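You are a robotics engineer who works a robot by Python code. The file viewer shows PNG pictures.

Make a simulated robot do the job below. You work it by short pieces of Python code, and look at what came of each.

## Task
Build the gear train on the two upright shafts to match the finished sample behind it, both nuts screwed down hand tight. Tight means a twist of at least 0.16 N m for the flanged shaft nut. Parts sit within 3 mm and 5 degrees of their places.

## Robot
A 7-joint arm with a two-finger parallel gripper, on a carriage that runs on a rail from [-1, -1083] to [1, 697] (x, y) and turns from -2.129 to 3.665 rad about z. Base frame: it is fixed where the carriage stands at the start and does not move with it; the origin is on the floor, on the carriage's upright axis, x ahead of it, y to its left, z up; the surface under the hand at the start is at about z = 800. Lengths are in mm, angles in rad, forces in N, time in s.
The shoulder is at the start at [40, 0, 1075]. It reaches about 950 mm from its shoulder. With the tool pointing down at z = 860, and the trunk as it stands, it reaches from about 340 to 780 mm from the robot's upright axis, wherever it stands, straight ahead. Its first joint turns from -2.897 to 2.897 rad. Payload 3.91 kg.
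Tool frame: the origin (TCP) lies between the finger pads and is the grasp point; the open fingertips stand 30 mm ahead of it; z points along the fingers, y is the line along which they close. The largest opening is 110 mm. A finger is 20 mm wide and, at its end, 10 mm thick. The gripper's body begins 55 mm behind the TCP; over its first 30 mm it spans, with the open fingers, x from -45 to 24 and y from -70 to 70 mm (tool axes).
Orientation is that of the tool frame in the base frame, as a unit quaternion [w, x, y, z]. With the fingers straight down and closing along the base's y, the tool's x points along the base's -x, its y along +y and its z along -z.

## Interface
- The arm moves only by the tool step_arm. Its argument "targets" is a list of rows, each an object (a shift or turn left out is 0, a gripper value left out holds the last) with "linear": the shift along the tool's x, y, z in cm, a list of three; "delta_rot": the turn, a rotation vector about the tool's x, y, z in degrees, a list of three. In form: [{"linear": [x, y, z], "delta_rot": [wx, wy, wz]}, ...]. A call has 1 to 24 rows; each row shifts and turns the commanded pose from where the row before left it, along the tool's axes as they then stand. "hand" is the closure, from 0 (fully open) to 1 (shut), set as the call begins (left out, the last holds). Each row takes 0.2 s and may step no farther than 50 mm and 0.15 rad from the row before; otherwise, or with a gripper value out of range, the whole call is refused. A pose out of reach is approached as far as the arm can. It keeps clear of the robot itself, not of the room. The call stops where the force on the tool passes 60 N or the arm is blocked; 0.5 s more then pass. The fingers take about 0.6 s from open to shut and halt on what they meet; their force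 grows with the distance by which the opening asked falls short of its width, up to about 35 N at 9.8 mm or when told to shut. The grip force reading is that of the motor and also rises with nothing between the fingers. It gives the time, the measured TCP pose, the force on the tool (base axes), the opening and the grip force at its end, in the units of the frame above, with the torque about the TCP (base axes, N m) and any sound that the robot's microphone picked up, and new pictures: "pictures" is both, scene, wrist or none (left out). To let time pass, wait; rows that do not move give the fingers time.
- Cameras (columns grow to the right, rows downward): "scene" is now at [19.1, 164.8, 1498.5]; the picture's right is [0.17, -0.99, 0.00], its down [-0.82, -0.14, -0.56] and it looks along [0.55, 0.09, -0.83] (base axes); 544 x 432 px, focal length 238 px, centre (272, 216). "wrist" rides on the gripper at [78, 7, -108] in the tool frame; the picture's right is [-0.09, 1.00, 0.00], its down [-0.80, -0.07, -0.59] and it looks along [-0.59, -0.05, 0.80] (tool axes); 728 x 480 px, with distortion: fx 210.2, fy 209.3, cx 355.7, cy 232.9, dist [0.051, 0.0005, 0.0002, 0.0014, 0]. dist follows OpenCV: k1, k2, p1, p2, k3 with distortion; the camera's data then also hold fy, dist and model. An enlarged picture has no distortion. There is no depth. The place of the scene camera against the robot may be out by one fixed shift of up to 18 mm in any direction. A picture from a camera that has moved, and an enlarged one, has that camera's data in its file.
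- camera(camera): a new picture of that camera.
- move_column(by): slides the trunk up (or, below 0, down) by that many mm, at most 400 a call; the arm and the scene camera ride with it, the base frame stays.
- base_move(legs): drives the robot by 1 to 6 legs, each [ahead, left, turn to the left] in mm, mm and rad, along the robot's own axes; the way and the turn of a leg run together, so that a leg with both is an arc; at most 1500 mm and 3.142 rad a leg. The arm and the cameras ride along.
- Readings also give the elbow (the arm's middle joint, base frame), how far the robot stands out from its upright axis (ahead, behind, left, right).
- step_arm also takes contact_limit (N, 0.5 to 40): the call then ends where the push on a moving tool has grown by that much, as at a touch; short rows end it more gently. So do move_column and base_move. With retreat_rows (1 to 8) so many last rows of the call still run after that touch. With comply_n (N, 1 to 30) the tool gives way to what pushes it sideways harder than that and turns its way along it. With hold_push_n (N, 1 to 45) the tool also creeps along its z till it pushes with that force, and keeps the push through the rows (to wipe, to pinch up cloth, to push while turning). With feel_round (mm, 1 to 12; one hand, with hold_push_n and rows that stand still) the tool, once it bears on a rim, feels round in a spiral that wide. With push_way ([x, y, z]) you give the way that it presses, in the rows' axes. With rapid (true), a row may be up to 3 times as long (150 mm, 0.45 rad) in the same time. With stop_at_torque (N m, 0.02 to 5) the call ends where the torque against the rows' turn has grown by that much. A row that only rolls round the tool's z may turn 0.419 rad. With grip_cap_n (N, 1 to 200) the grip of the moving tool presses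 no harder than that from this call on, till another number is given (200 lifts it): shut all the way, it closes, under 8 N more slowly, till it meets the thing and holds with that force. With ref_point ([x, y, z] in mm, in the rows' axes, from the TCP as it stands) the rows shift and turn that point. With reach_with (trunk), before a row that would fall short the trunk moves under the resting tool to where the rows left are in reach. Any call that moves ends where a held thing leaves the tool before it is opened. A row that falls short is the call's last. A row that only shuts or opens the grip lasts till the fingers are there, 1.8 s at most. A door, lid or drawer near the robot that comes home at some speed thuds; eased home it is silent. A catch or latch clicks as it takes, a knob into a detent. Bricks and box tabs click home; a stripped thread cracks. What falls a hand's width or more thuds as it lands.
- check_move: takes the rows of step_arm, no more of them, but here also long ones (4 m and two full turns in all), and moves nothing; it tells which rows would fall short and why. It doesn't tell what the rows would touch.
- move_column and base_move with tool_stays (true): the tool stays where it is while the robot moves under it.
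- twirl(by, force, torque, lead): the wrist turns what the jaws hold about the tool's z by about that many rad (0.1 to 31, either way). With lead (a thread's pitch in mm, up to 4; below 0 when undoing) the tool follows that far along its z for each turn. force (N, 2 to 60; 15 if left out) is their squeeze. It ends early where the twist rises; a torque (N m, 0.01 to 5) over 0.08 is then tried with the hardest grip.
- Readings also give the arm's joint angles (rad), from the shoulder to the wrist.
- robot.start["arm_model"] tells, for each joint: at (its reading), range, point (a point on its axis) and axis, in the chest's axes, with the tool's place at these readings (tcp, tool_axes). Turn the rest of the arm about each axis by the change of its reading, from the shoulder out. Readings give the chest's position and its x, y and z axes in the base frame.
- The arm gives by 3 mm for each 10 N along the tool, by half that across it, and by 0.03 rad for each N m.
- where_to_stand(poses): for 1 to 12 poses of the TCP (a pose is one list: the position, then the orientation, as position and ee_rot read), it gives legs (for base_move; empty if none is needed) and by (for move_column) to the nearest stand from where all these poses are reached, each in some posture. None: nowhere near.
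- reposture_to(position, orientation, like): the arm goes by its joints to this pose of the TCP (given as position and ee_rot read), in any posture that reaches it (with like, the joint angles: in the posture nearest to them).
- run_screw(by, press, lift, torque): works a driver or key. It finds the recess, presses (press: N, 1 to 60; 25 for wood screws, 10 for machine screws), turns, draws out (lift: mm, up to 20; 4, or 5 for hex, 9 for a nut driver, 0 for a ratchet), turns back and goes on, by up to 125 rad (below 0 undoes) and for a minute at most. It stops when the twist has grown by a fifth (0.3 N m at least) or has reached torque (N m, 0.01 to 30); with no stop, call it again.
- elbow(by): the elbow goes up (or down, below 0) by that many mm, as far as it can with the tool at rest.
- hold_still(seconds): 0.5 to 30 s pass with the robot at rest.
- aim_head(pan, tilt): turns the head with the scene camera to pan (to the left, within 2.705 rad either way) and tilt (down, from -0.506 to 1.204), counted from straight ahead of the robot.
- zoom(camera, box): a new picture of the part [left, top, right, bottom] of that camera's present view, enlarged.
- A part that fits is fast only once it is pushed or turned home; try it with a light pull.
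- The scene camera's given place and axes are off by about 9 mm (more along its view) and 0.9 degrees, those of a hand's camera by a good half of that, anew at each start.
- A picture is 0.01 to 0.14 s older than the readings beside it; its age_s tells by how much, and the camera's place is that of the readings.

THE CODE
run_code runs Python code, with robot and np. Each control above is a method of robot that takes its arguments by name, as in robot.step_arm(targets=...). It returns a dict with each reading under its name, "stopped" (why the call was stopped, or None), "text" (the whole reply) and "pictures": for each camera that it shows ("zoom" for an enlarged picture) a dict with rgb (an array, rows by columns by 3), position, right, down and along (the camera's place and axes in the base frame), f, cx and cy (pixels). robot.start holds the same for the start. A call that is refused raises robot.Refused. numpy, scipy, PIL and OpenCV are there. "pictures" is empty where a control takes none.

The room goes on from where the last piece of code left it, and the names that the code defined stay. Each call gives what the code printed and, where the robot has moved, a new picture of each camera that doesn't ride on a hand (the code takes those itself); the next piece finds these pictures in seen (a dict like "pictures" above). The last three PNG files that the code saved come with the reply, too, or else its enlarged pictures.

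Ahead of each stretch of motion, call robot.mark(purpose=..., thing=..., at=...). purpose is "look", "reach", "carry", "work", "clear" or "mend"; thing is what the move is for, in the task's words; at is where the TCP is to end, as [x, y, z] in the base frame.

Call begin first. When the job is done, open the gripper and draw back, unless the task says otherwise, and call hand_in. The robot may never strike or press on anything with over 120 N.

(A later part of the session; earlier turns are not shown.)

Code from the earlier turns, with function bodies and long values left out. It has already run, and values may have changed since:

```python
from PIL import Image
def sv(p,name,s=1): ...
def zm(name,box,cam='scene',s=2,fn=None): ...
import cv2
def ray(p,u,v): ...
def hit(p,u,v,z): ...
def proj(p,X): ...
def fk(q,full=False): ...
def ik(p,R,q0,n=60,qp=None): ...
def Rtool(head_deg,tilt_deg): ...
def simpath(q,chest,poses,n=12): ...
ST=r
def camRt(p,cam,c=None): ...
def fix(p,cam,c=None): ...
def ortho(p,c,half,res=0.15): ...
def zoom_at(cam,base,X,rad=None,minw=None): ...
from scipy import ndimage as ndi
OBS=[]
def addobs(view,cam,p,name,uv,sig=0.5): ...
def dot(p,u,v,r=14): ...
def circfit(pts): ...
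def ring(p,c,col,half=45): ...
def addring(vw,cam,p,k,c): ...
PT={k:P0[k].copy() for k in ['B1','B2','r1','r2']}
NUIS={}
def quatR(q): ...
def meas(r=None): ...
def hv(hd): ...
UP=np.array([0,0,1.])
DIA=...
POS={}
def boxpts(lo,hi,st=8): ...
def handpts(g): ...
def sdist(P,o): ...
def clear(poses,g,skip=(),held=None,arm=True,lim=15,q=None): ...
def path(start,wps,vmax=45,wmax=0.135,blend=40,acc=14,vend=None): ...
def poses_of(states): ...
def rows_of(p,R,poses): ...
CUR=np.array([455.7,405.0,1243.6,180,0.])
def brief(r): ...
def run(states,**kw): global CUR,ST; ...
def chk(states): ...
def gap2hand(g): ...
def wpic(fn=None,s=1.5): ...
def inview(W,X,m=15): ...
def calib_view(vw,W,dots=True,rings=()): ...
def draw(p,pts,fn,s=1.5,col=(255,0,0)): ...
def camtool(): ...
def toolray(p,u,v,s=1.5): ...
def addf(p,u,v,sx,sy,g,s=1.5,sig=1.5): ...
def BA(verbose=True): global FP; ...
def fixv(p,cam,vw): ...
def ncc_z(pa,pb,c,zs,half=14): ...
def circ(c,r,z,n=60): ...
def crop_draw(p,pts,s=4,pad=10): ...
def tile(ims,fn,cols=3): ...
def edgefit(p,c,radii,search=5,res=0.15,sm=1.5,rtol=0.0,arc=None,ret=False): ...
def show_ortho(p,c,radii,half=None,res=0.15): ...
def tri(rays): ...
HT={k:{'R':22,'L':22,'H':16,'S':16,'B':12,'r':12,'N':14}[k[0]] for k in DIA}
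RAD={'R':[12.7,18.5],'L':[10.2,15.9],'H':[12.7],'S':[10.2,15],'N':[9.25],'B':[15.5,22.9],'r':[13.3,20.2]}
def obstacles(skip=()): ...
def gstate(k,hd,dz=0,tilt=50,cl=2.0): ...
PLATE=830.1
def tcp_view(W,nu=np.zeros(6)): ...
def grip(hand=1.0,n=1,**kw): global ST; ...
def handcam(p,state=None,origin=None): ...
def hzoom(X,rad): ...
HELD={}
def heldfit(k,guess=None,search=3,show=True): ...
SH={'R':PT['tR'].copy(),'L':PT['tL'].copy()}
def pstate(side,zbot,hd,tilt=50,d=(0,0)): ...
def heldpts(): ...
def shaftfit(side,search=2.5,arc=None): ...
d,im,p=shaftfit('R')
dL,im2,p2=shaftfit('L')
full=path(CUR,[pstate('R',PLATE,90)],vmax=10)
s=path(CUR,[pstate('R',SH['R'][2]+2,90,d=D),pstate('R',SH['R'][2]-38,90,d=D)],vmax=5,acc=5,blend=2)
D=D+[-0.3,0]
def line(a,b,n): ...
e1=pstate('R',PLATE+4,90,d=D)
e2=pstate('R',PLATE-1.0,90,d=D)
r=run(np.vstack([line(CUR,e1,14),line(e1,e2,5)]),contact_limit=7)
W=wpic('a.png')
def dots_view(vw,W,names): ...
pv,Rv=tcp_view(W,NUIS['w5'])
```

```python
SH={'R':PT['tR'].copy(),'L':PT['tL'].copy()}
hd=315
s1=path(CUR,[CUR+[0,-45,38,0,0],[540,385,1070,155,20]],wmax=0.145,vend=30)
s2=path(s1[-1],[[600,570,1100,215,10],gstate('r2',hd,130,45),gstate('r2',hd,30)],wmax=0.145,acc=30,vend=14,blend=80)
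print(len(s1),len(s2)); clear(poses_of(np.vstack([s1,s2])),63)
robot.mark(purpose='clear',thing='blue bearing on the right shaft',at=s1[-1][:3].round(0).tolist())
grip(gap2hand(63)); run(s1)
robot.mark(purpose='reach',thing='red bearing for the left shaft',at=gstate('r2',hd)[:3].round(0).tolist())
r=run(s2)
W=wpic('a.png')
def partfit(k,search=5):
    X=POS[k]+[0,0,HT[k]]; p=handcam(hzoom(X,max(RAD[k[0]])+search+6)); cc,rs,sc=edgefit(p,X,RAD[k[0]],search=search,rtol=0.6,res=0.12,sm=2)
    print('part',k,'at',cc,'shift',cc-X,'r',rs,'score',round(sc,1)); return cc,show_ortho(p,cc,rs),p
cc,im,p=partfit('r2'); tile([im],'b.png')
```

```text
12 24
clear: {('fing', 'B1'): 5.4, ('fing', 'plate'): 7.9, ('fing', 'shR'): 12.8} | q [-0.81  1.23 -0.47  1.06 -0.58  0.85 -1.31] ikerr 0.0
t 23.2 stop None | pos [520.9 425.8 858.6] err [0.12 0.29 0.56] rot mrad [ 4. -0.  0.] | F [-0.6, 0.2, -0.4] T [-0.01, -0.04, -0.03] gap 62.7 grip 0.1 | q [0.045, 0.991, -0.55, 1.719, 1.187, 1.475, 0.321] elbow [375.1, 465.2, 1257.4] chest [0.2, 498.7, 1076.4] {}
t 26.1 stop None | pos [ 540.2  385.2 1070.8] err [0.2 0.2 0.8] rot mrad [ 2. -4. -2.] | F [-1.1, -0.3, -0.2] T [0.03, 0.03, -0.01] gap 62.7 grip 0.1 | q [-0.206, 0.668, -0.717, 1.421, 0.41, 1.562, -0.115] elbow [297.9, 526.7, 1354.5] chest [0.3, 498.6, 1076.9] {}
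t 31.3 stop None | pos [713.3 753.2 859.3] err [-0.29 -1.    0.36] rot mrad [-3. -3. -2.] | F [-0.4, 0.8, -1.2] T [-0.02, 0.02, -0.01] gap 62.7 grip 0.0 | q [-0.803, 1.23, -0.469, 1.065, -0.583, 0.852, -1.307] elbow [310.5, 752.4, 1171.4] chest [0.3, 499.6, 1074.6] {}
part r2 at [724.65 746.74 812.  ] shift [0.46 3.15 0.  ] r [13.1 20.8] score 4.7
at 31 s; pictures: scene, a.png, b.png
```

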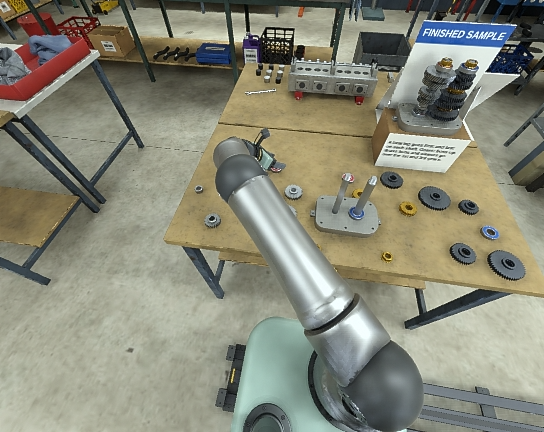

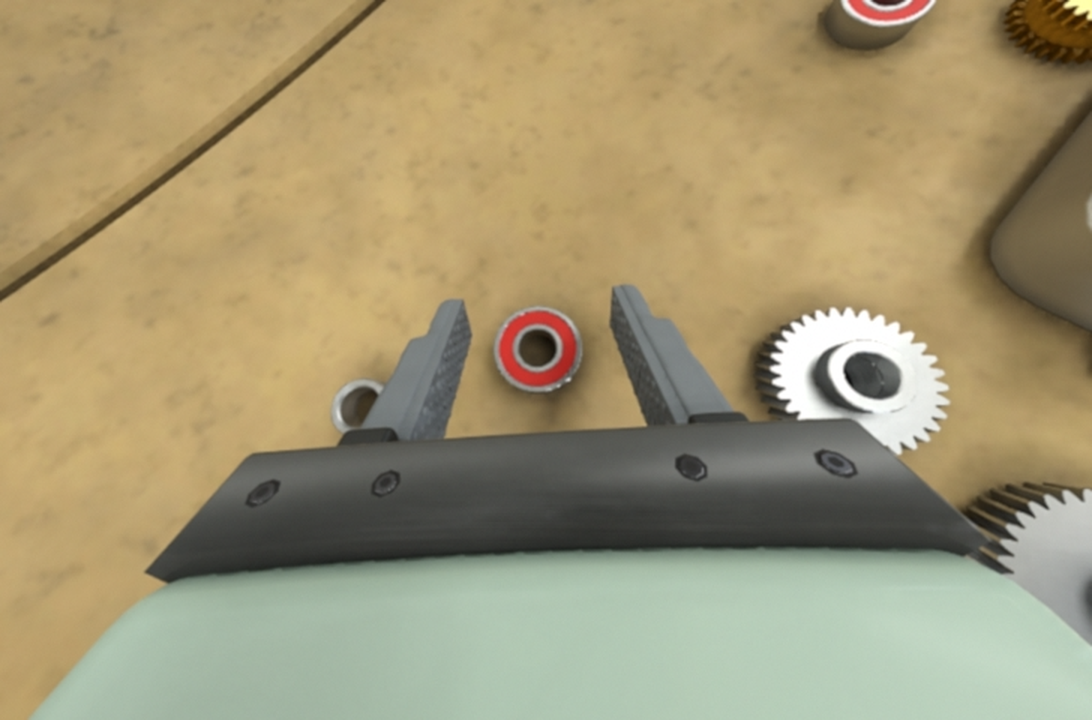

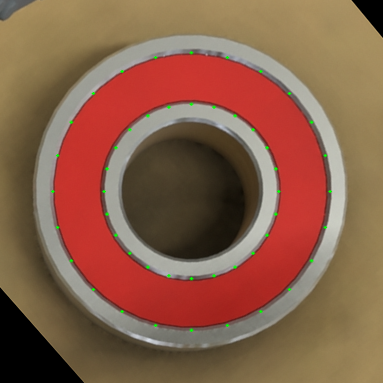

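```python
RAD['r']=[13.15,20.6]
def rawobs(vw,W,k,p,X):
    q=dict(p); q.update({a:W[a] for a in('position','right','down','along')}); addobs(vw,'wrist',q,k,proj(p,X)[0],1.0)
rawobs('w6',W,'r2',p,cc)
def take(k,cc,cl=2.0,g=None):
    POS[k][:2]=cc[:2]; gs=gstate(k,CUR[3],tilt=CUR[4],cl=cl-0.4)
    s=path(CUR,[np.r_[gs[:2],gs[2]+14,gs[3:]],gs],vmax=14,acc=7,vend=5,blend=8); clear(poses_of(s),ST['finger_gap'],lim=10)
    run(s); r=grip()
    return heldfit(k,Rtool(*CUR[3:]).T@(POS[k]+[0,0,HT[k]]-CUR[:3]-[0,0,0.4]))
im=take('r2',cc)
def carry(side,hd,tilt=50,via=(),do=True):
    hov=pstate(side,SH[side][2]+6,hd,tilt); k=HELD['k']
    back=CUR[:2]-hov[:2]; L=np.linalg.norm(back); back=back/L*min(L*0.8,DIA[k]/2+55)
    mid=hov.copy(); mid[:2]+=back; mid[2]+=24; mid[3:]+=(CUR[3:]-hov[3:])*0.15
    s=path(CUR,[CUR+[0,0,70,0,0]]+list(via)+[mid,hov+[0,0,18,0,0],hov],blend=[45]*(len(via)+2)+[16],vend=8)
    clear(poses_of(s),ST['finger_gap'],skip=[k],held=heldpts()); print(len(s),'rows')
    return s
s=carry('L',270); chk(s); tile([im],'a.png')
```

```text
clear: {('fing', 'r2'): 7.9, ('fing', 'table'): 1.6} | q [-0.8   1.29 -0.46  1.02 -0.58  0.84 -1.28] ikerr 0.0
t 32.5 stop None | pos [713.5 756.1 829.2] err [-0.55 -1.25  0.66] rot mrad [-2. -0. -1.] | F [0.3, -0.1, 0.2] T [0.02, 0.02, -0.02] gap 62.7 grip 0.0 | q [-0.798, 1.293, -0.463, 1.018, -0.583, 0.848, -1.281] elbow [312.2, 756.3, 1145.2] chest [0.5, 499.7, 1074.6] {}
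t 33.5 stop None | pos [713.5 756.1 829.3] err [-0.55 -1.25  0.76] rot mrad [-2. -0. -1.] | F [-0.1, 1.6, 1.0] T [-0.04, 0.03, 0.05] gap 46.0 grip 34.7 | q [-0.796, 1.293, -0.463, 1.018, -0.583, 0.848, -1.281] elbow [312.2, 756.3, 1145.2] chest [0.4, 499.7, 1074.6] {}
held r2 rel [ 10.76 -10.75 -16.94] shift [ 0.15 -0.15  0.  ] r [12.96 20.57] score 4.8
clear: {('fing', 'table'): 12.4, ('held', 'table'): 10.4, ('held', 'shL'): 8.3} | q [-0.89  0.62 -0.7   1.78 -0.5   1.15 -1.06] ikerr 0.0
14 rows
every row is in reach
at 34 s; pictures: scene, a.png
```

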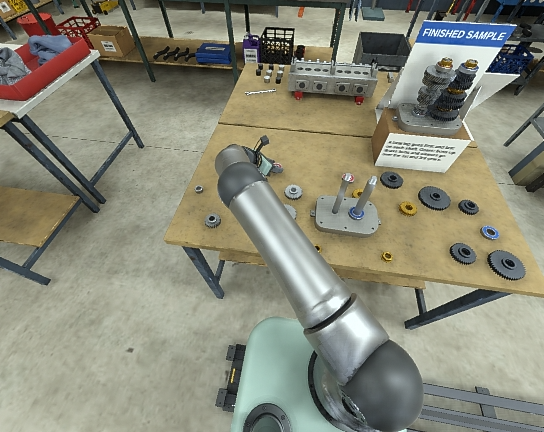

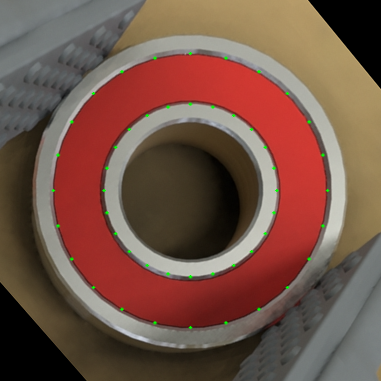

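```python
robot.mark(purpose='carry',thing='red bearing onto the left shaft',at=pstate('L',PLATE,270)[:3].round(0).tolist())
r=run(s)
im=heldfit('r2'); W=wpic('a.png')
d,im1,p=shaftfit('L'); dR,im2,p2=shaftfit('R'); tile([im,im1,im2],'b.png')
rawobs('w7',W,'tL',p,SH['L']+d); rawobs('w7',W,'tR',p2,SH['R']+dR)
dots_view('w7',W,['dNR','dFR','dNM','dFM'])
addring('w7','wrist',zoom_at('wrist',W,PT['r1'],35),'r1',PT['r1'])
SHold={k:v.copy() for k,v in SH.items()}
BA(False)
full=path(CUR,[pstate('L',PLATE,270)],vmax=10); clear(poses_of(full),58,skip=['r2'],lim=25); chk(full)
```

```text
t 36.7 stop None | pos [ 521.1  526.5 1043.9] err [ 0.36 -0.49 -0.02] rot mrad [-2.  4. -1.] | F [-0.2, -0.6, -0.7] T [0.01, -0.01, 0.0] gap 46.0 grip 35.0 | q [-0.901, 0.632, -0.723, 1.778, -0.487, 1.152, -1.07] elbow [212.9, 676.7, 1364.2] chest [-0.5, 500.1, 1075.6] {}
held r2 rel [ -0.05 -15.32 -16.94] shift [-0.06 -0.11  0.  ] r [12.98 21.03] score 6.5
shaft L off [0.35 2.19 0.  ] r [6.91] score 2.46
shaft R off [0.19 1.18 0.  ] r [6.99] score 4.7
dNR [0.71 0.73 0.  ]
dFR [1.06 0.55 0.  ]
w7 r1 [711.84 456.56 811.51] [20.35 13.38  0.06]
rms 0.31 cost 29.1 bad [] FP [ 9.92  0.81 29.74]
wrist [-1.84 -2.77 15.11] [-4.18 -2.36  3.56] +- [0.14 0.3  0.73] [0.77 0.56 0.99]
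scene [11.78  4.52 -4.34] [14.01  6.53 14.33]
dNM [460.97 476.28 829.15] +- [0.3  0.31 0.73]
tL [ 521.05  512.74 1007.95] +- [0.29 0.3  0.73]
tR [ 520.8   440.33 1008.73] +- [0.28 0.29 0.73]
clear: {('fing', 'shL'): 18.7, ('cam', 'shL'): 14.5, ('fing', 'plate'): 2.0, ('fing', 'lugs'): 20.2} | q [-0.82  0.99 -0.61  1.79 -0.4   0.86 -0.89] ikerr 0.0
every row is in reach
at 37 s; pictures: scene, a.png, b.png
```

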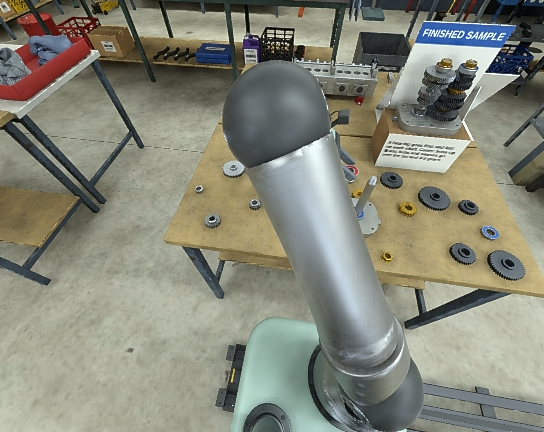

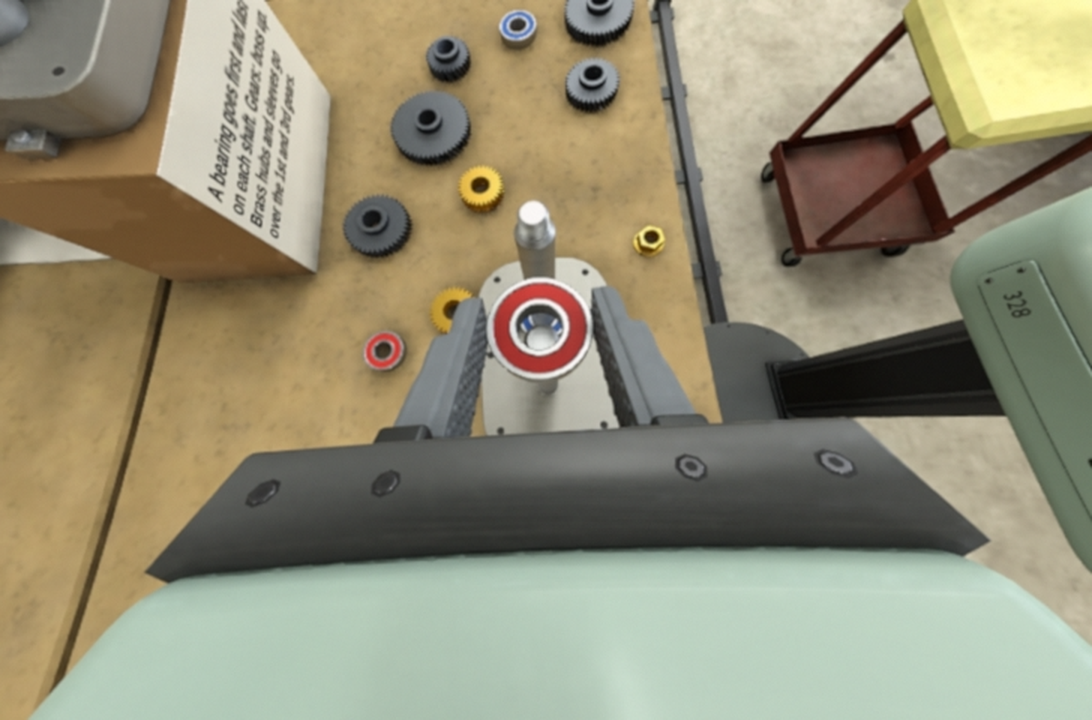

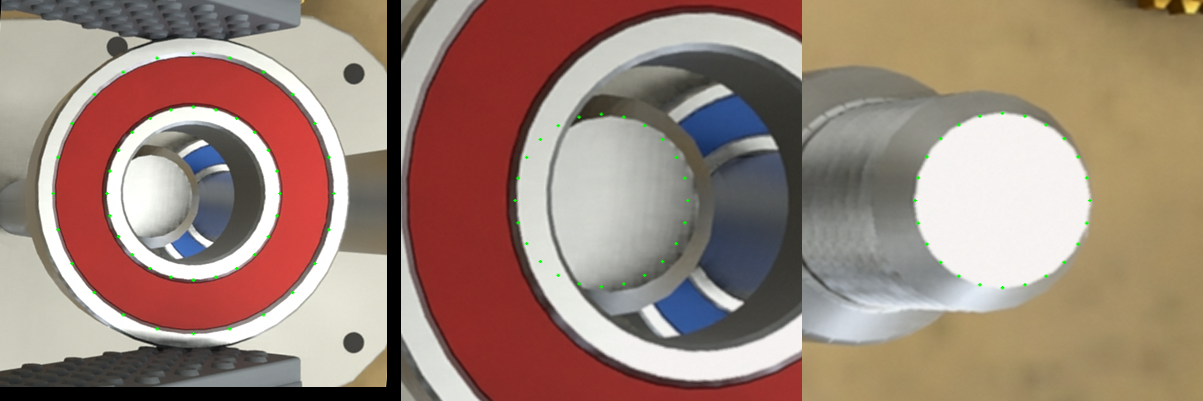

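```python
OBS[:]=[o for o in OBS if not(o[0]=='w7' and o[3]=='tL')]
def shaftfit(side,search=2.5,arc=None):
    p=handcam(hzoom(SH[side],20)); cc,rs,sc=edgefit(p,SH[side],[6.94],search=search,res=0.08,sm=2.0,arc=arc)
    print('shaft',side,'off',cc-SH[side],'score',round(sc,2)); return cc-SH[side],show_ortho(p,cc,rs,16,0.08),p
d,im1,p=shaftfit('L',arc=(185,355)); rawobs('w7',W,'tL',p,SH['L']+d)
BA(False)
SH={'R':PT['tR'].copy(),'L':PT['tL'].copy()}; PLATE=PT['dNM'][2]
im=heldfit('r2')
d,im1,p=shaftfit('L',arc=(185,355)); dR,im2,p2=shaftfit('R'); tile([im,im1,im2],'b.png')
```

```text
shaft L off [-0.02  1.03  0.  ] score 3.5
rms 0.24 cost 26.2 bad [] FP [ 9.91  0.82 29.65]
wrist [-1.9  -2.67 15.04] [-3.87 -2.1   3.6 ] +- [0.14 0.29 0.72] [0.76 0.56 0.98]
scene [12.32  4.37 -4.58] [13.86  5.96 14.46]
dNM [460.93 476.22 829.26] +- [0.29 0.31 0.73]
tL [ 520.86  512.29 1008.5 ] +- [0.28 0.29 0.72]
tR [ 520.77  440.28 1008.73] +- [0.27 0.29 0.73]
held r2 rel [ -0.1  -15.59 -16.94] shift [-0.05 -0.27  0.  ] r [12.91 20.94] score 6.5
shaft L off [-0.1   0.43  0.  ] score 3.45
shaft R off [0.06 0.48 0.  ] score 5.11
at 37 s; pictures: b.png
```

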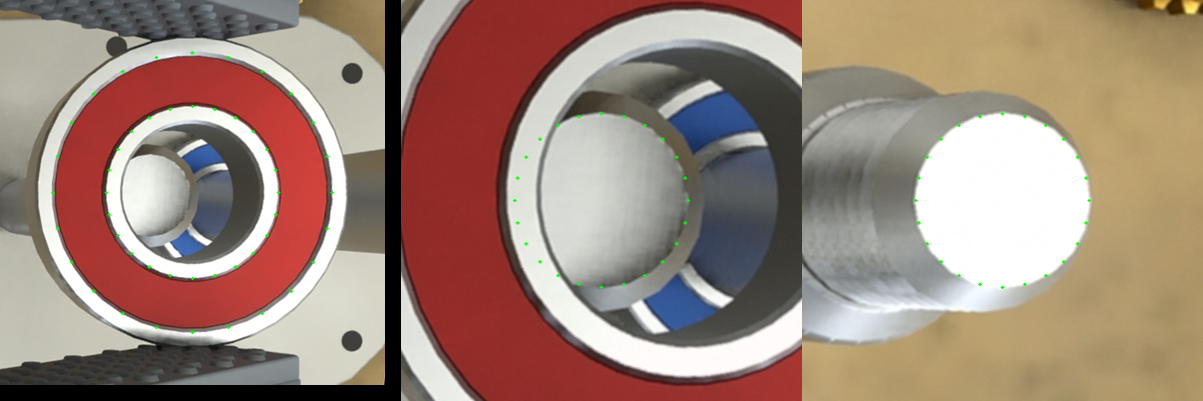

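```python
TAB=799.4
for k in POS:
    if k!='B1': POS[k][2]=TAB
POS['B1'][2]=PLATE
def enter(side,D,depth=36,lim=6):
    hd,tl=CUR[3:]; z=SH[side][2]
    a=pstate(side,z+2,hd,tl,D); b=pstate(side,z-depth,hd,tl,D)
    return run(np.vstack([[a],line(a,b,int(depth/4.5))]),contact_limit=lim)
def botz(r=None):
    p,R=meas(r); return (p+R@HELD['c'])[2]-HT[HELD['k']]
D=d[:2].copy()
r=enter('L',D)
if not r['stopped']:
    D=D+np.array(r['wrist_force'][:2])*0.15
    e1=pstate('L',PLATE+4,270,d=D); e2=pstate('L',PLATE-0.8,270,d=D)
    r=run(np.vstack([line(CUR,e1,14),line(e1,e2,4)]),contact_limit=7)
print('bottom',botz())
W=wpic('a.png')
```

```text
t 38.8 stop None | pos [ 521.2  526.7 1001.7] err [ 0.35 -1.6   0.25] rot mrad [-2.  4. -1.] | F [0.2, 0.6, -0.5] T [0.02, 0.0, 0.0] gap 46.0 grip 34.8 | q [-0.895, 0.71, -0.714, 1.801, -0.454, 1.073, -1.033] elbow [228.2, 691.7, 1345.0] chest [-0.5, 500.1, 1075.2] {}
t 45.6 stop None | pos [520.2 528.1 859.8] err [-0.68 -0.29  2.39] rot mrad [-2.  4. -1.] | F [-1.2, 2.6, 0.6] T [0.07, -0.01, 0.0] gap 46.0 grip 35.0 | q [-0.831, 0.993, -0.621, 1.787, -0.386, 0.862, -0.897] elbow [280.4, 731.4, 1257.6] chest [-0.6, 500.2, 1075.5] {}
bottom 830.8897477137925
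at 46 s; pictures: scene, a.png
```

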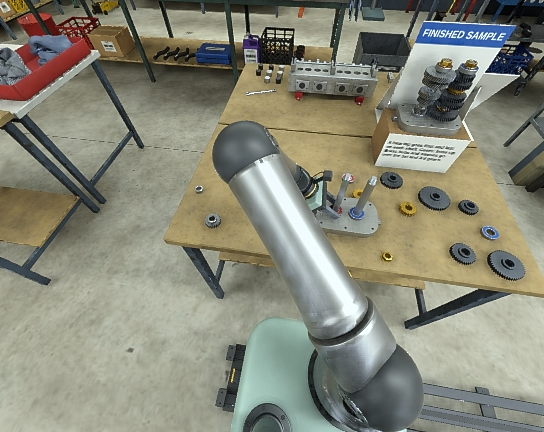

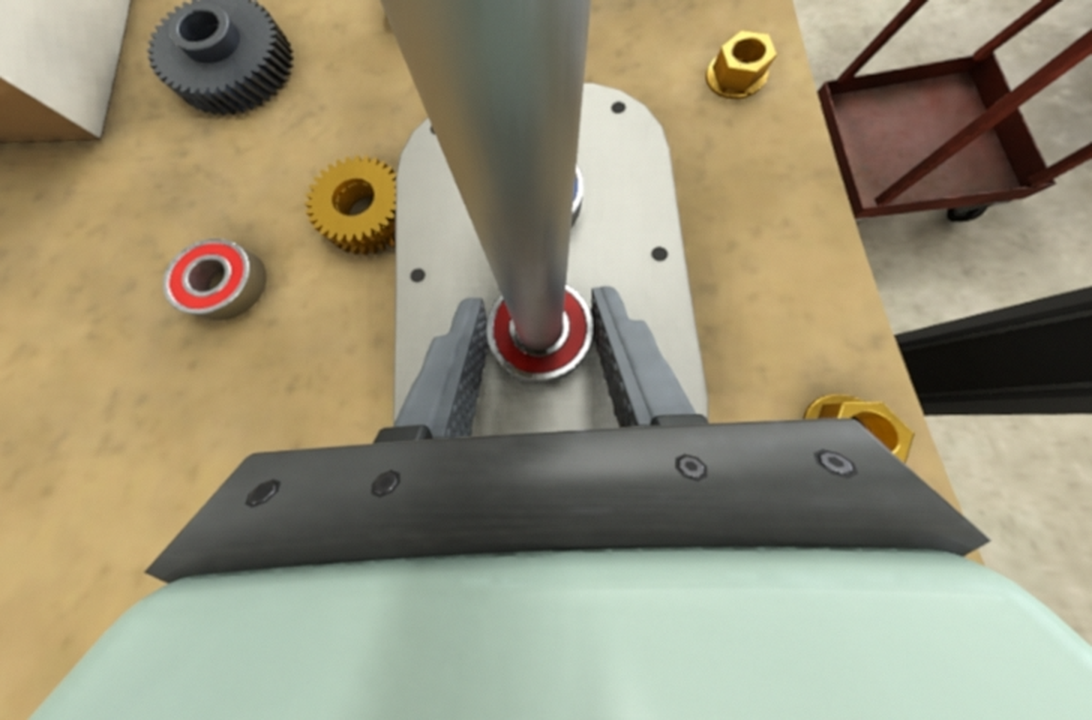

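```python
def localize(W,names=None):
    """true tool pose from the plate's holes (translation only)"""
    E=[]
    for k in (names or [k for k in PT if k[0]=='d']):
        b=handcam(W)
        if (PT[k]-b['position'])@b['along']<20: continue
        u,v=proj(b,PT[k])[0]
        if not(15<u<713 and 15<v<285): continue
        q=handcam(hzoom(PT[k],8)); uv=proj(q,PT[k])[0]
        rr=int(np.abs(proj(q,PT[k]+np.array([[7,0,0],[0,7,0]]))-uv).max())+6
        c=dot(q,*uv,rr)
        if c is not None: c=dot(q,*c,rr)
        if c is not None and np.linalg.norm(hit(q,*c,PT[k][2])-PT[k])<3.5: E.append((PT[k],ray(q,*c)))
    if len(E)<2: print('too few holes',len(E)); return None
    o,e=tri(E); off=o-q['position']; print('holes',len(E),'tool off',off,'resid',round(e,2)); return off
off=localize(W); print('bottom',CUR[2]+off[2]+(Rtool(*CUR[3:])@HELD['c'])[2]-12,'plate',PLATE)
TOP={'L':PLATE+12,'R':PLATE+12}
POS['r2']=np.r_[SH['L'][:2],PLATE]
for hd in (270,285,300):
    s=path(CUR,[CUR+[0,45,38,0,0],gstate('L1',hd,75)+[0,-40,0,0,0],gstate('L1',hd,30)],blend=50)
    print(hd,len(s)); clear(poses_of(np.vstack([s,[gstate('L1',hd)]])),60,lim=20)
Image.new('RGB',(8,8)).save('a.png')
```

```text
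holes 4 tool off [-0.72 -1.99 -0.49] resid 1.84
bottom 827.970563464824 plate 829.2629900667994
270 10
clear: {('fing', 'r2'): 6.8, ('fing', 'shL'): 20.0, ('fing', 'plate'): 8.1, ('fing', 'L1'): 8.0, ('fing', 'table'): 2.0} | q [-0.98  1.3  -0.46  1.01 -0.19  1.49 -0.79] ikerr 0.0
285 10
clear: {('fing', 'r2'): 6.8, ('fing', 'shL'): 20.0, ('fing', 'plate'): 8.1, ('fing', 'L1'): 8.0, ('fing', 'table'): 2.0} | q [-1.06  1.21 -0.46  1.23 -0.32  1.25 -0.87] ikerr 0.0
300 10
clear: {('fing', 'r2'): 6.8, ('fing', 'shL'): 20.0, ('fing', 'plate'): 8.1, ('fing', 'L1'): 8.0, ('fing', 'table'): 2.0} | q [-1.14  1.13 -0.47  1.43 -0.46  1.   -0.92] ikerr 0.0
at 46 s; pictures: a.png
```

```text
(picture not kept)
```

```python
def localize(W,names=None):
    E=[]
    for k in (names or [k for k in PT if k[0]=='d']):
        b=handcam(W)
        if (PT[k]-b['position'])@b['along']<20: continue
        u,v=proj(b,PT[k])[0]
        if not(15<u<713 and 15<v<285): continue
        q=handcam(hzoom(PT[k],8)); uv=proj(q,PT[k])[0]
        rr=int(np.abs(proj(q,PT[k]+np.array([[7,0,0],[0,7,0]]))-uv).max())+6
        c=dot(q,*uv,rr)
        if c is not None: c=dot(q,*c,rr)
        if c is not None and np.linalg.norm(hit(q,*c,PT[k][2])-PT[k])<4.5: E.append((PT[k],ray(q,*c)))
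    if len(E)<2: print('too few holes',len(E)); return None
    o,e=tri(E)
    while e>0.6 and len(E)>2:
        i=np.argmin([tri(E[:i]+E[i+1:])[1] for i in range(len(E))]); E.pop(i); o,e=tri(E)
    off=o-q['position']; print('holes',len(E),'tool off',off,'resid',round(e,2)); return off
off=localize(W); print('bottom',CUR[2]+off[2]+(Rtool(*CUR[3:])@HELD['c'])[2]-12,'plate',PLATE)
hd=275
s=path(CUR,[CUR+[0,45,38,0,0],gstate('L1',hd,70)+[0,-40,0,0,0],gstate('L1',hd,30)],blend=50)
robot.mark(purpose='clear',thing='red bearing on the left shaft',at=(CUR[:3]+[0,45,38]).round(0).tolist())
grip(gap2hand(60))
robot.mark(purpose='reach',thing='first (smallest) light gear',at=gstate('L1',hd)[:3].round(0).tolist())
r=run(s)
W=wpic('a.png')
cc,im,p=partfit('L1'); tile([im,show_ortho(p,cc-[0,0,8],[22],28)],'b.png')
```

```text
holes 3 tool off [-0.01 -1.1   0.43] resid 0.14
bottom 828.8904431380373 plate 829.2629900667994
t 46.1 stop None | pos [520.3 525.5 857.2] err [-0.58 -2.89 -0.21] rot mrad [-1.  3.  0.] | F [0.9, 0.4, 0.3] T [0.03, -0.02, -0.02] gap 59.7 grip 0.1 | q [-0.829, 0.995, -0.621, 1.787, -0.387, 0.86, -0.897] elbow [284.5, 735.1, 1254.4] chest [-0.7, 500.0, 1075.5] {}
t 48.6 stop None | pos [522.7 808.6 858.8] err [-1.64 -1.03  0.46] rot mrad [-3.  0. -3.] | F [0.0, 0.8, 0.2] T [-0.01, -0.01, 0.01] gap 59.7 grip 0.1 | q [-1.011, 1.203, -0.452, 1.121, -0.257, 1.433, -0.833] elbow [248.8, 799.6, 1179.9] chest [0.4, 498.2, 1074.5] {}
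part L1 at [526.08 797.61 821.4 ] shift [0.44 2.92 0.  ] r [10.55 15.71] score 5.3
at 49 s; pictures: scene, a.png, b.png
```

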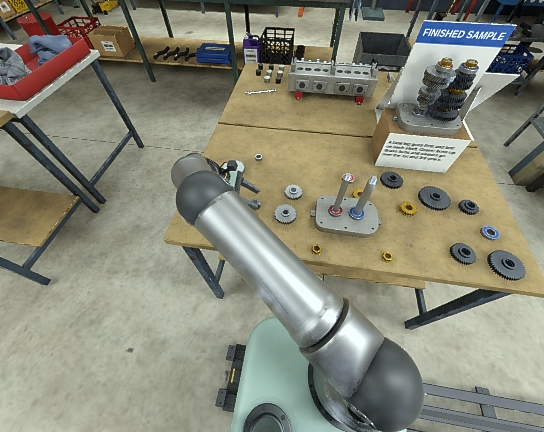

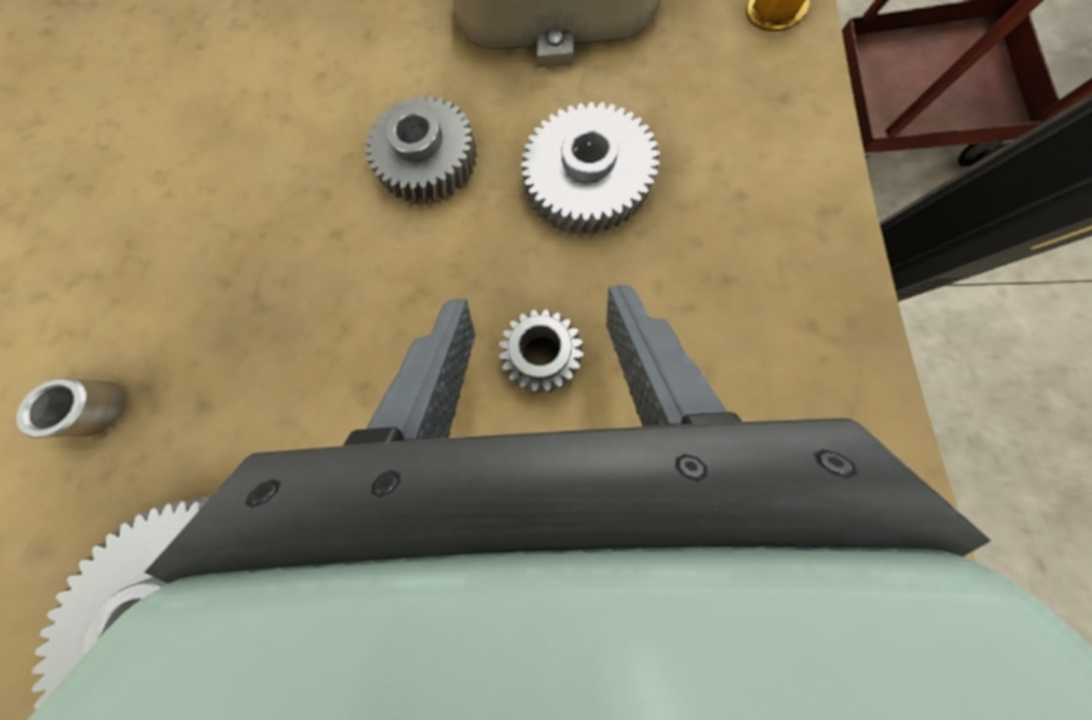

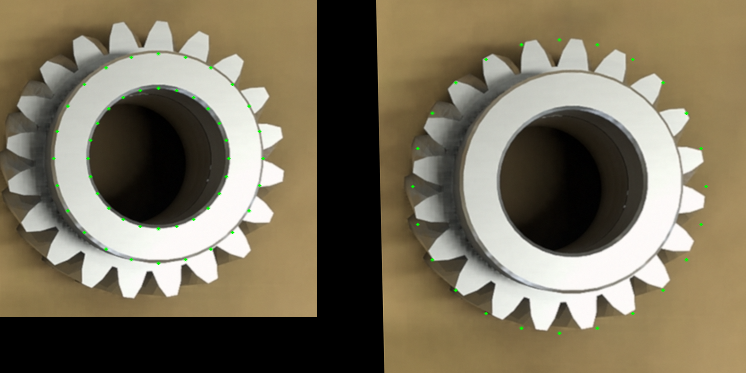

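```python
RAD['L']=[10.5,15.8]
im0=take('L1',cc)
def over(side,hd,thing,tilt=50,via=()):
    global W,D
    s=carry(side,hd,tilt,via); k=HELD['k']
    robot.mark(purpose='carry',thing=thing,at=pstate(side,TOP[side],hd,tilt)[:3].round(0).tolist())
    r=run(s)
    if r['stopped']: return
    im=heldfit(k); W=wpic('a.png')
    o='L' if side=='R' else 'R'
    d,im1,p=shaftfit(side,arc=(hd-75,hd+75)); ims=[im,im1]
    d2,im2,p2=shaftfit(o,search=3.5); ims.append(im2)
    tile(ims,'b.png'); D=d[:2].copy(); return d,d2
assert 38<ST['finger_gap']<46
over('L',270,'first light gear onto the left shaft')
```

```text
clear: {('fing', 'L1'): 7.7, ('fing', 'table'): 1.6} | q [-1.    1.27 -0.44  1.07 -0.24  1.42 -0.82] ikerr 0.0
t 49.8 stop None | pos [526.6 811.  828. ] err [ 1.82 -1.55  0.06] rot mrad [-3.  0. -3.] | F [0.7, 0.3, -0.2] T [-0.01, -0.05, 0.01] gap 59.7 grip 0.1 | q [-0.998, 1.265, -0.436, 1.073, -0.25, 1.422, -0.812] elbow [258.7, 804.5, 1154.2] chest [0.5, 498.3, 1074.5] {}
t 50.8 stop None | pos [526.5 811.2 828. ] err [ 1.72 -1.35  0.06] rot mrad [-3.  0. -3.] | F [-0.1, 0.0, 1.0] T [0.01, -0.03, -0.01] gap 37.4 grip 34.6 | q [-0.998, 1.265, -0.436, 1.073, -0.25, 1.422, -0.812] elbow [258.0, 802.7, 1158.5] chest [0.5, 498.3, 1074.5] {}
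held L1 rel [  1.31 -15.29  -6.94] shift [ 0.01 -0.34  0.  ] r [10.79 15.54] score 6.0
Traceback (most recent call last):
  File "code32", line 15, in <module>
    assert 38<ST['finger_gap']<46
           ^^^^^^^^^^^^^^^^^^^^^^
AssertionError
at 51 s; pictures: scene, 177_zoom.png
```

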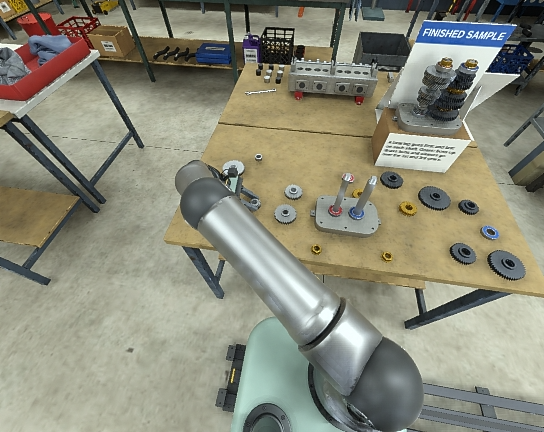

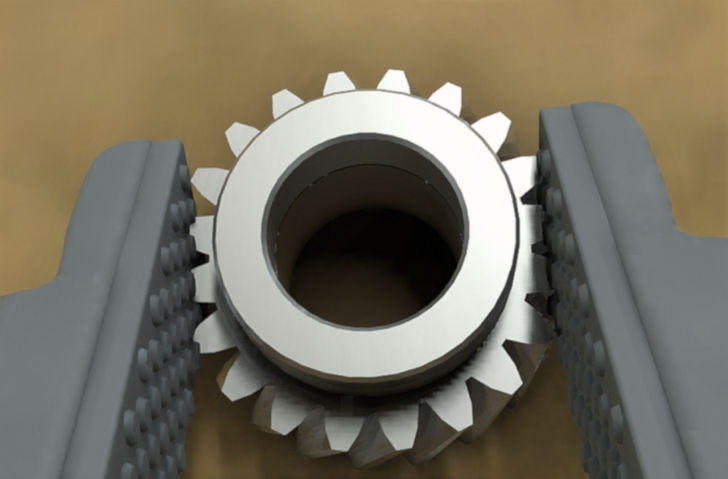

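```python
over('L',270,'first light gear onto the left shaft')
def teeth(k,held=True,c=None):
    """tooth count and the angle of a tooth's middle on the top face"""
    c=(CUR[:3]+Rtool(*CUR[3:])@HELD['c']-[0,0,8]) if c is None else c
    R=DIA[k]/2; p=handcam(hzoom(c,R+3)); hd=CUR[3]
    a=np.radians(np.r_[np.linspace(hd-55,hd+55,500)]); best=None
    def prof(r):
        uv=proj(p,np.stack([c[0]+r*np.cos(a),c[1]+r*np.sin(a),np.full(len(a),c[2])],1)).astype(np.float32)
        return cv2.remap(p['rgb'],uv[None,:,0],uv[None,:,1],cv2.INTER_LINEAR)[0].astype(float)
    N=int(round((DIA[k]-4)/2)); face=ndi.gaussian_filter1d(prof(R-5.3),12,axis=0)
    v=-np.linalg.norm(prof(R-1.6)-face,axis=1); v-=v.mean(); v*=np.hanning(len(v))
    amp={n:(v*np.exp(1j*n*a)).sum() for n in range(N-2,N+3)}
    ph=np.degrees(np.angle(amp[N]))/N
    im=show_ortho(p,c,[],R+4,0.15); n0=im.shape[0]//2
    for t in np.radians(ph+np.arange(N)*360/N): cv2.circle(im,(int(n0-R*np.sin(t)/0.15),int(n0-R*np.cos(t)/0.15)),3,(0,255,0),-1)
    print('teeth',k,N,'phase',round(ph,2),{n:int(abs(x)) for n,x in amp.items()}); return N,ph,im
N,ph,im=teeth('L1'); PH={'L1':(N,ph)}; tile([im],'c.png')
```

```text
clear: {('fing', 'table'): 12.1, ('held', 'table'): 10.1, ('held', 'shL'): 7.6, ('fing', 'shL'): 11.8} | q [-0.88  0.62 -0.68  1.78 -0.51  1.16 -1.05] ikerr 0.0
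14 rows
t 53.9 stop None | pos [ 522.1  525.3 1042.8] err [ 1.22 -2.33 -0.65] rot mrad [-1. -1. -1.] | F [-0.8, 0.1, -2.1] T [0.02, -0.03, 0.04] gap 37.4 grip 35.5 | q [-0.878, 0.62, -0.688, 1.782, -0.511, 1.155, -1.045] elbow [213.4, 672.7, 1368.1] chest [0.9, 498.9, 1076.0] {}
held L1 rel [ -0.04 -15.34  -6.94] shift [-0.02  0.    0.  ] r [10.81 15.54] score 6.1
shaft L off [-1.19  2.07  0.  ] score 2.84
shaft R off [-1.16  2.51  0.  ] score 4.9
teeth L1 20 phase 6.16 {18: 13912, 19: 16024, 20: 16924, 21: 16366, 22: 14488}
at 54 s; pictures: scene, a.png, b.png, c.png
```

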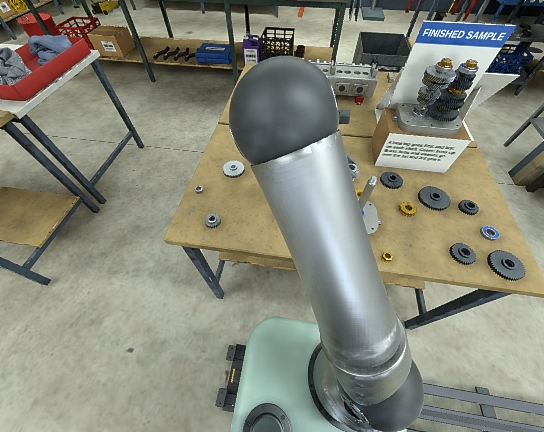

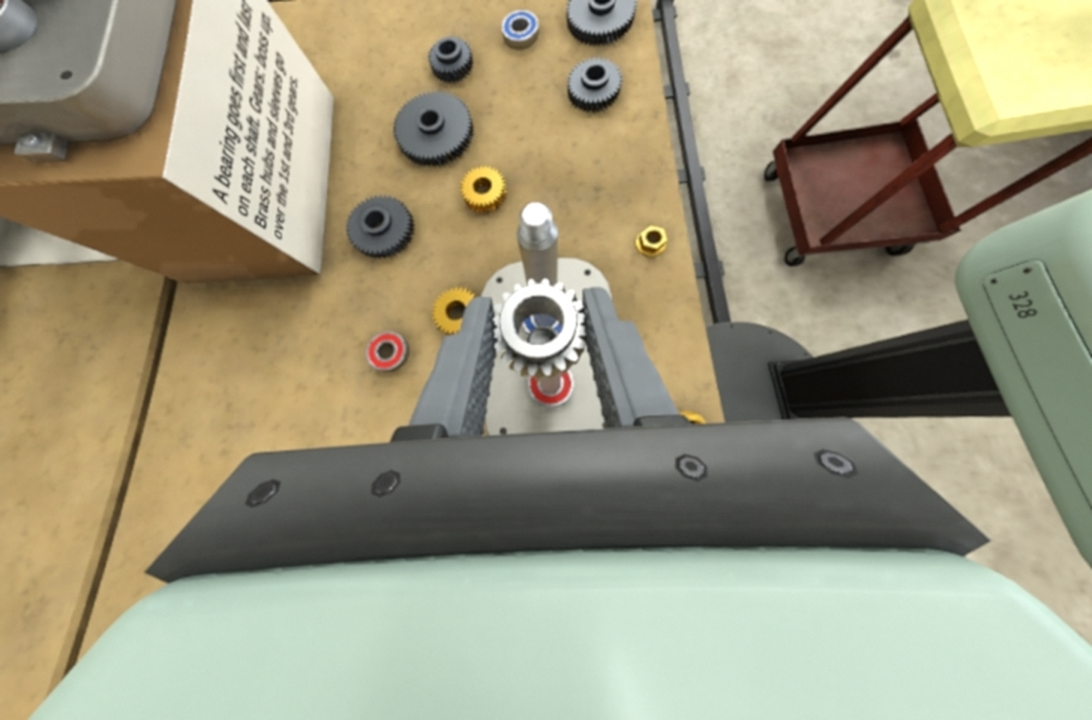

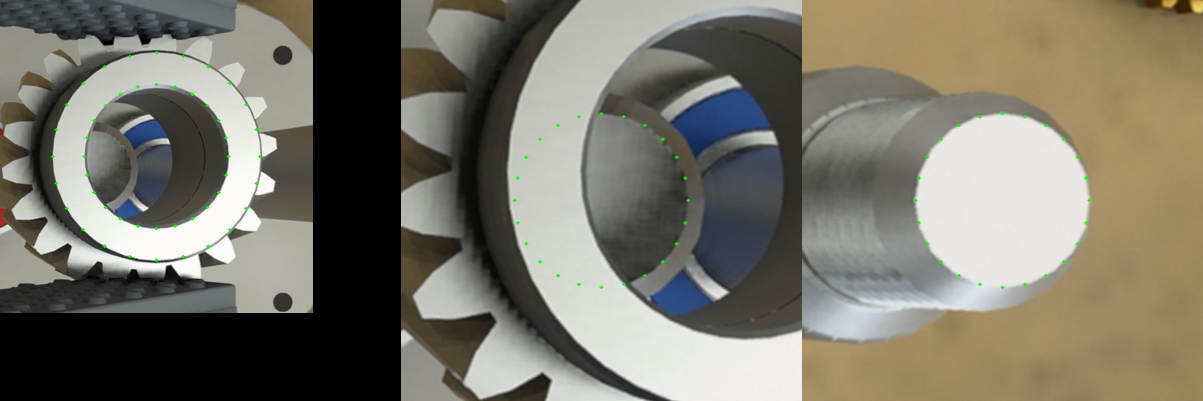

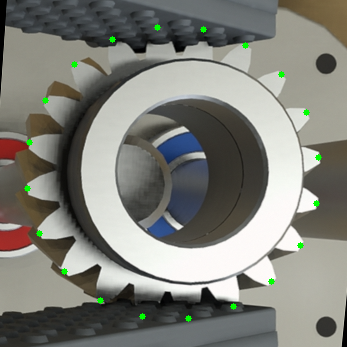

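```python
def lower(side,D,dh=0,lim=7,over_=0.8):
    global W
    hd,tl=CUR[3]+dh,CUR[4]; z=SH[side][2]; seat=TOP[side]
    a=pstate(side,z+2,hd,tl,D); b=pstate(side,seat+3,hd,tl,D); c=pstate(side,seat-over_,hd,tl,D)
    n=min(18,max(3,int((a[2]-b[2])/5)))
    st=np.vstack([line(CUR,a,2 if abs(dh)>3 else 1),line(a,b,n),line(b,c,3)])
    clear(poses_of(st),ST['finger_gap']+12,skip=[HELD['k']],lim=10)
    r=run(st,contact_limit=lim); W=wpic('a.png')
    off=localize(W); k=HELD['k']
    print('bottom by reading',round(botz(),1),'by holes',None if off is None else round(CUR[2]+off[2]+(Rtool(*CUR[3:])@HELD['c'])[2]-HT[k],1),'seat',round(seat,1))
    return r
r=lower('L',D)
```

```text
clear: {('fing', 'r2'): 1.2} | q [-0.82  0.95 -0.59  1.8  -0.43  0.89 -0.87] ikerr 0.0
t 61.6 stop None | pos [518.6 527.2 870.8] err [-1.11 -2.49  1.39] rot mrad [-2. -2. -1.] | F [1.8, -5.0, 0.9] T [-0.11, -0.01, 0.04] gap 37.4 grip 35.5 | q [-0.822, 0.955, -0.602, 1.798, -0.426, 0.885, -0.874] elbow [278.4, 725.6, 1268.3] chest [-0.3, 500.2, 1073.4] {}
holes 3 tool off [ 1.27 -1.97  0.71] resid 0.11
bottom by reading 841.9 by holes 841.2 seat 841.3
at 62 s; pictures: scene, a.png
```

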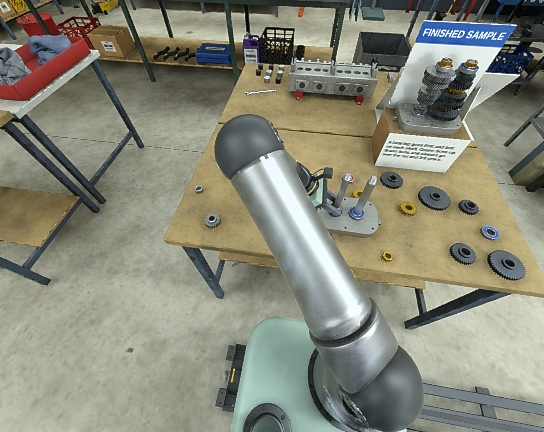

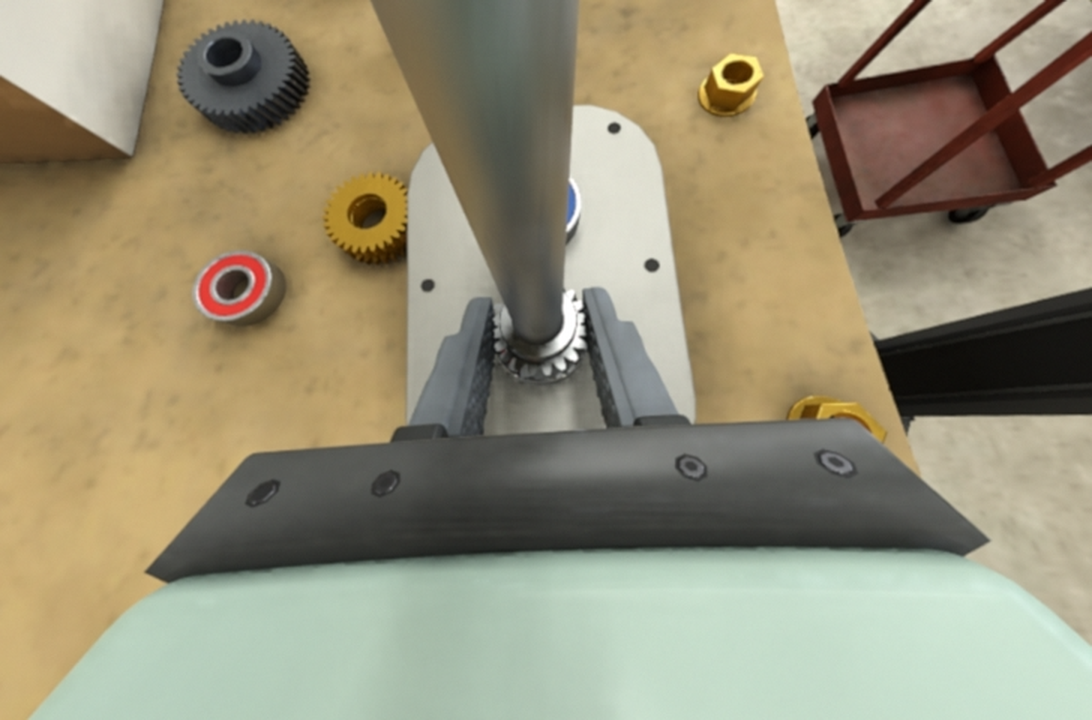

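```python
def placed(side):
    k=HELD['k']; POS[k]=np.r_[SH[side][:2],TOP[side]]; TOP[side]+=HT[k]
placed('L')
for k in ('L2','L3','L4','L5','S1','S2'): POS[k][1]+=2.5
def toward(k,hd,tilt=50,out=None,via=(),**kw):
    h0=hv(CUR[3]); a=CUR.copy(); a[:3]+=(-45*h0+38*UP) if out is None else out
    pre=gstate(k,hd,30,tilt); mid=gstate(k,hd,85,tilt); v=a[:2]-mid[:2]; mid[:2]+=v/np.linalg.norm(v)*min(35,np.linalg.norm(v)/3)
    return path(CUR,[a]+list(via)+[mid,pre],blend=[35]+[70]*len(via)+[45],**kw)
for k,hds in [('S1',(315,330,345)),('S2',(330,345,360))]:
    for hd in hds:
        s=toward(k,hd); print(k,hd,len(s)); ss=np.vstack([s,[gstate(k,hd)]]); clear(poses_of(ss),46,lim=12); chk(ss)
Image.new('RGB',(8,8)).save('a.png')
```

```text
S1 315 15
clear: {('fing', 'r2'): 8.3, ('fing', 'L1'): -0.1, ('fing', 'shL'): 11.9, ('fing', 'S1'): 8.0, ('fing', 'table'): 2.0} | q [-1.07  1.57 -0.34  0.33 -0.48  1.49 -1.23] ikerr 0.085
would fall short: row 13, 14, 15 (row 13: the arm is stretched; short by 5.0 mm and 0.0 rad; no clear posture reaches the last pose from here; it does with the tool turned by [0.244, -0.244, 0.401] rad about the base axes; with reach_with the robot looks for a place from which the rows are in reach)
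S1 330 15
clear: {('fing', 'r2'): 8.3, ('fing', 'L1'): -0.1, ('fing', 'shL'): 11.9, ('fing', 'S1'): 8.0, ('fing', 'table'): 2.0} | q [-1.12  1.42 -0.33  0.68 -0.61  1.15 -1.27] ikerr 0.0
every row is in reach
S1 345 16
clear: {('fing', 'r2'): 7.9, ('fing', 'L1'): -0.1, ('fing', 'shL'): 11.9, ('fing', 'S1'): 8.0, ('fing', 'table'): 2.0} | q [-1.17  1.26 -0.35  1.04 -0.76  0.8  -1.25] ikerr 0.0
every row is in reach
S2 330 13
clear: {('fing', 'r2'): 8.4, ('fing', 'L1'): -0.1, ('fing', 'shL'): 11.9, ('fing', 'S2'): 8.0, ('fing', 'table'): 2.0, ('body', 'L5'): 7.8} | q [-0.73  1.42 -0.35  0.67 -0.65  0.86 -1.51] ikerr 0.0
every row is in reach
S2 345 15
clear: {('fing', 'r2'): 8.3, ('fing', 'L1'): -0.1, ('fing', 'shL'): 11.9, ('fing', 'S2'): 8.0, ('fing', 'table'): 2.0, ('body', 'L5'): 7.8} | q [-0.75  1.28 -0.37  0.99 -0.81  0.5  -1.49] ikerr 0.0
every row is in reach
S2 360 17
clear: {('fing', 'r2'): 8.2, ('fing', 'L1'): -0.1, ('fing', 'shL'): 11.9, ('fing', 'S2'): 8.0, ('fing', 'table'): 2.0, ('body', 'L5'): 7.8} | q [-0.76  1.22 -0.44  1.17 -1.01  0.17 -1.43] ikerr 0.0
every row is in reach
at 62 s; pictures: scene, a.png
```

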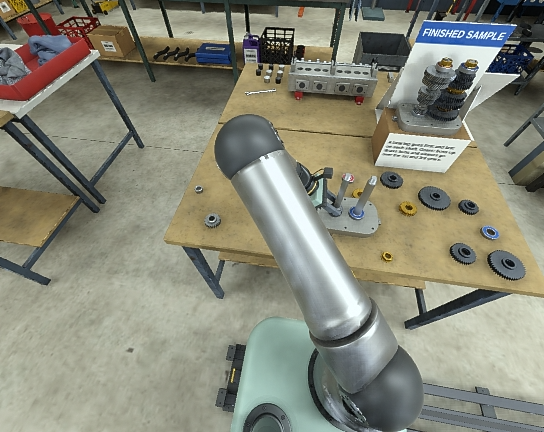

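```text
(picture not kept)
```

```python
def goto(k,hd,thing,gap,tilt=50,relgap=None,prev='',out=None,via=(),search=5,**kw):
    global W,CC
    s=toward(k,hd,tilt,out,via,**kw); clear(poses_of(np.vstack([s,[gstate(k,hd,0,tilt)]])),max(gap,relgap or 0),lim=10); print(len(s),'rows')
    robot.mark(purpose='clear',thing=prev,at=s[min(2,len(s)-1)][:3].round(0).tolist())
    r=grip(gap2hand(relgap or gap))
    robot.mark(purpose='reach',thing=thing,at=gstate(k,hd,0,tilt)[:3].round(0).tolist())
    if relgap and abs(relgap-gap)>3:
        n=4; r=run(s[:n]); r=run(s[n:],hand=gap2hand(gap))
    else: r=run(s)
    if r['stopped']: return
    W=wpic('a.png'); CC,im,p=partfit(k,search); tile([im],'b.png')
goto('S1',338,'first sleeve',52,prev='first light gear on the left shaft')
```

```text
clear: {('fing', 'r2'): 8.8, ('fing', 'L1'): 2.9, ('fing', 'table'): 2.0} | q [-1.15  1.32 -0.33  0.9  -0.69  0.96 -1.26] ikerr 0.0
15 rows
t 63.0 stop None | pos [518.6 527.3 870.5] err [-1.11 -2.39  1.09] rot mrad [-2. -2. -1.] | F [-0.1, -0.5, 0.3] T [-0.03, 0.04, 0.0] gap 51.9 grip 0.0 | q [-0.82, 0.955, -0.602, 1.798, -0.428, 0.883, -0.876] elbow [278.4, 725.6, 1268.3] chest [-0.4, 500.5, 1073.4] {}
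t 66.5 stop None | pos [ 551.2 1025.6  857.9] err [ 0.97 -1.54 -0.44] rot mrad [-5.  3. -5.] | F [0.7, 0.5, -0.1] T [-0.01, -0.01, 0.03] gap 51.9 grip 0.1 | q [-1.157, 1.269, -0.332, 0.922, -0.682, 0.981, -1.29] elbow [202.9, 835.6, 1154.1] chest [-0.4, 500.5, 1073.8] {}
part S1 at [ 564.62 1022.28  815.4 ] shift [0.49 0.76 0.  ] r [10.26 15.03] score 4.0
at 66 s; pictures: scene, a.png, b.png
```

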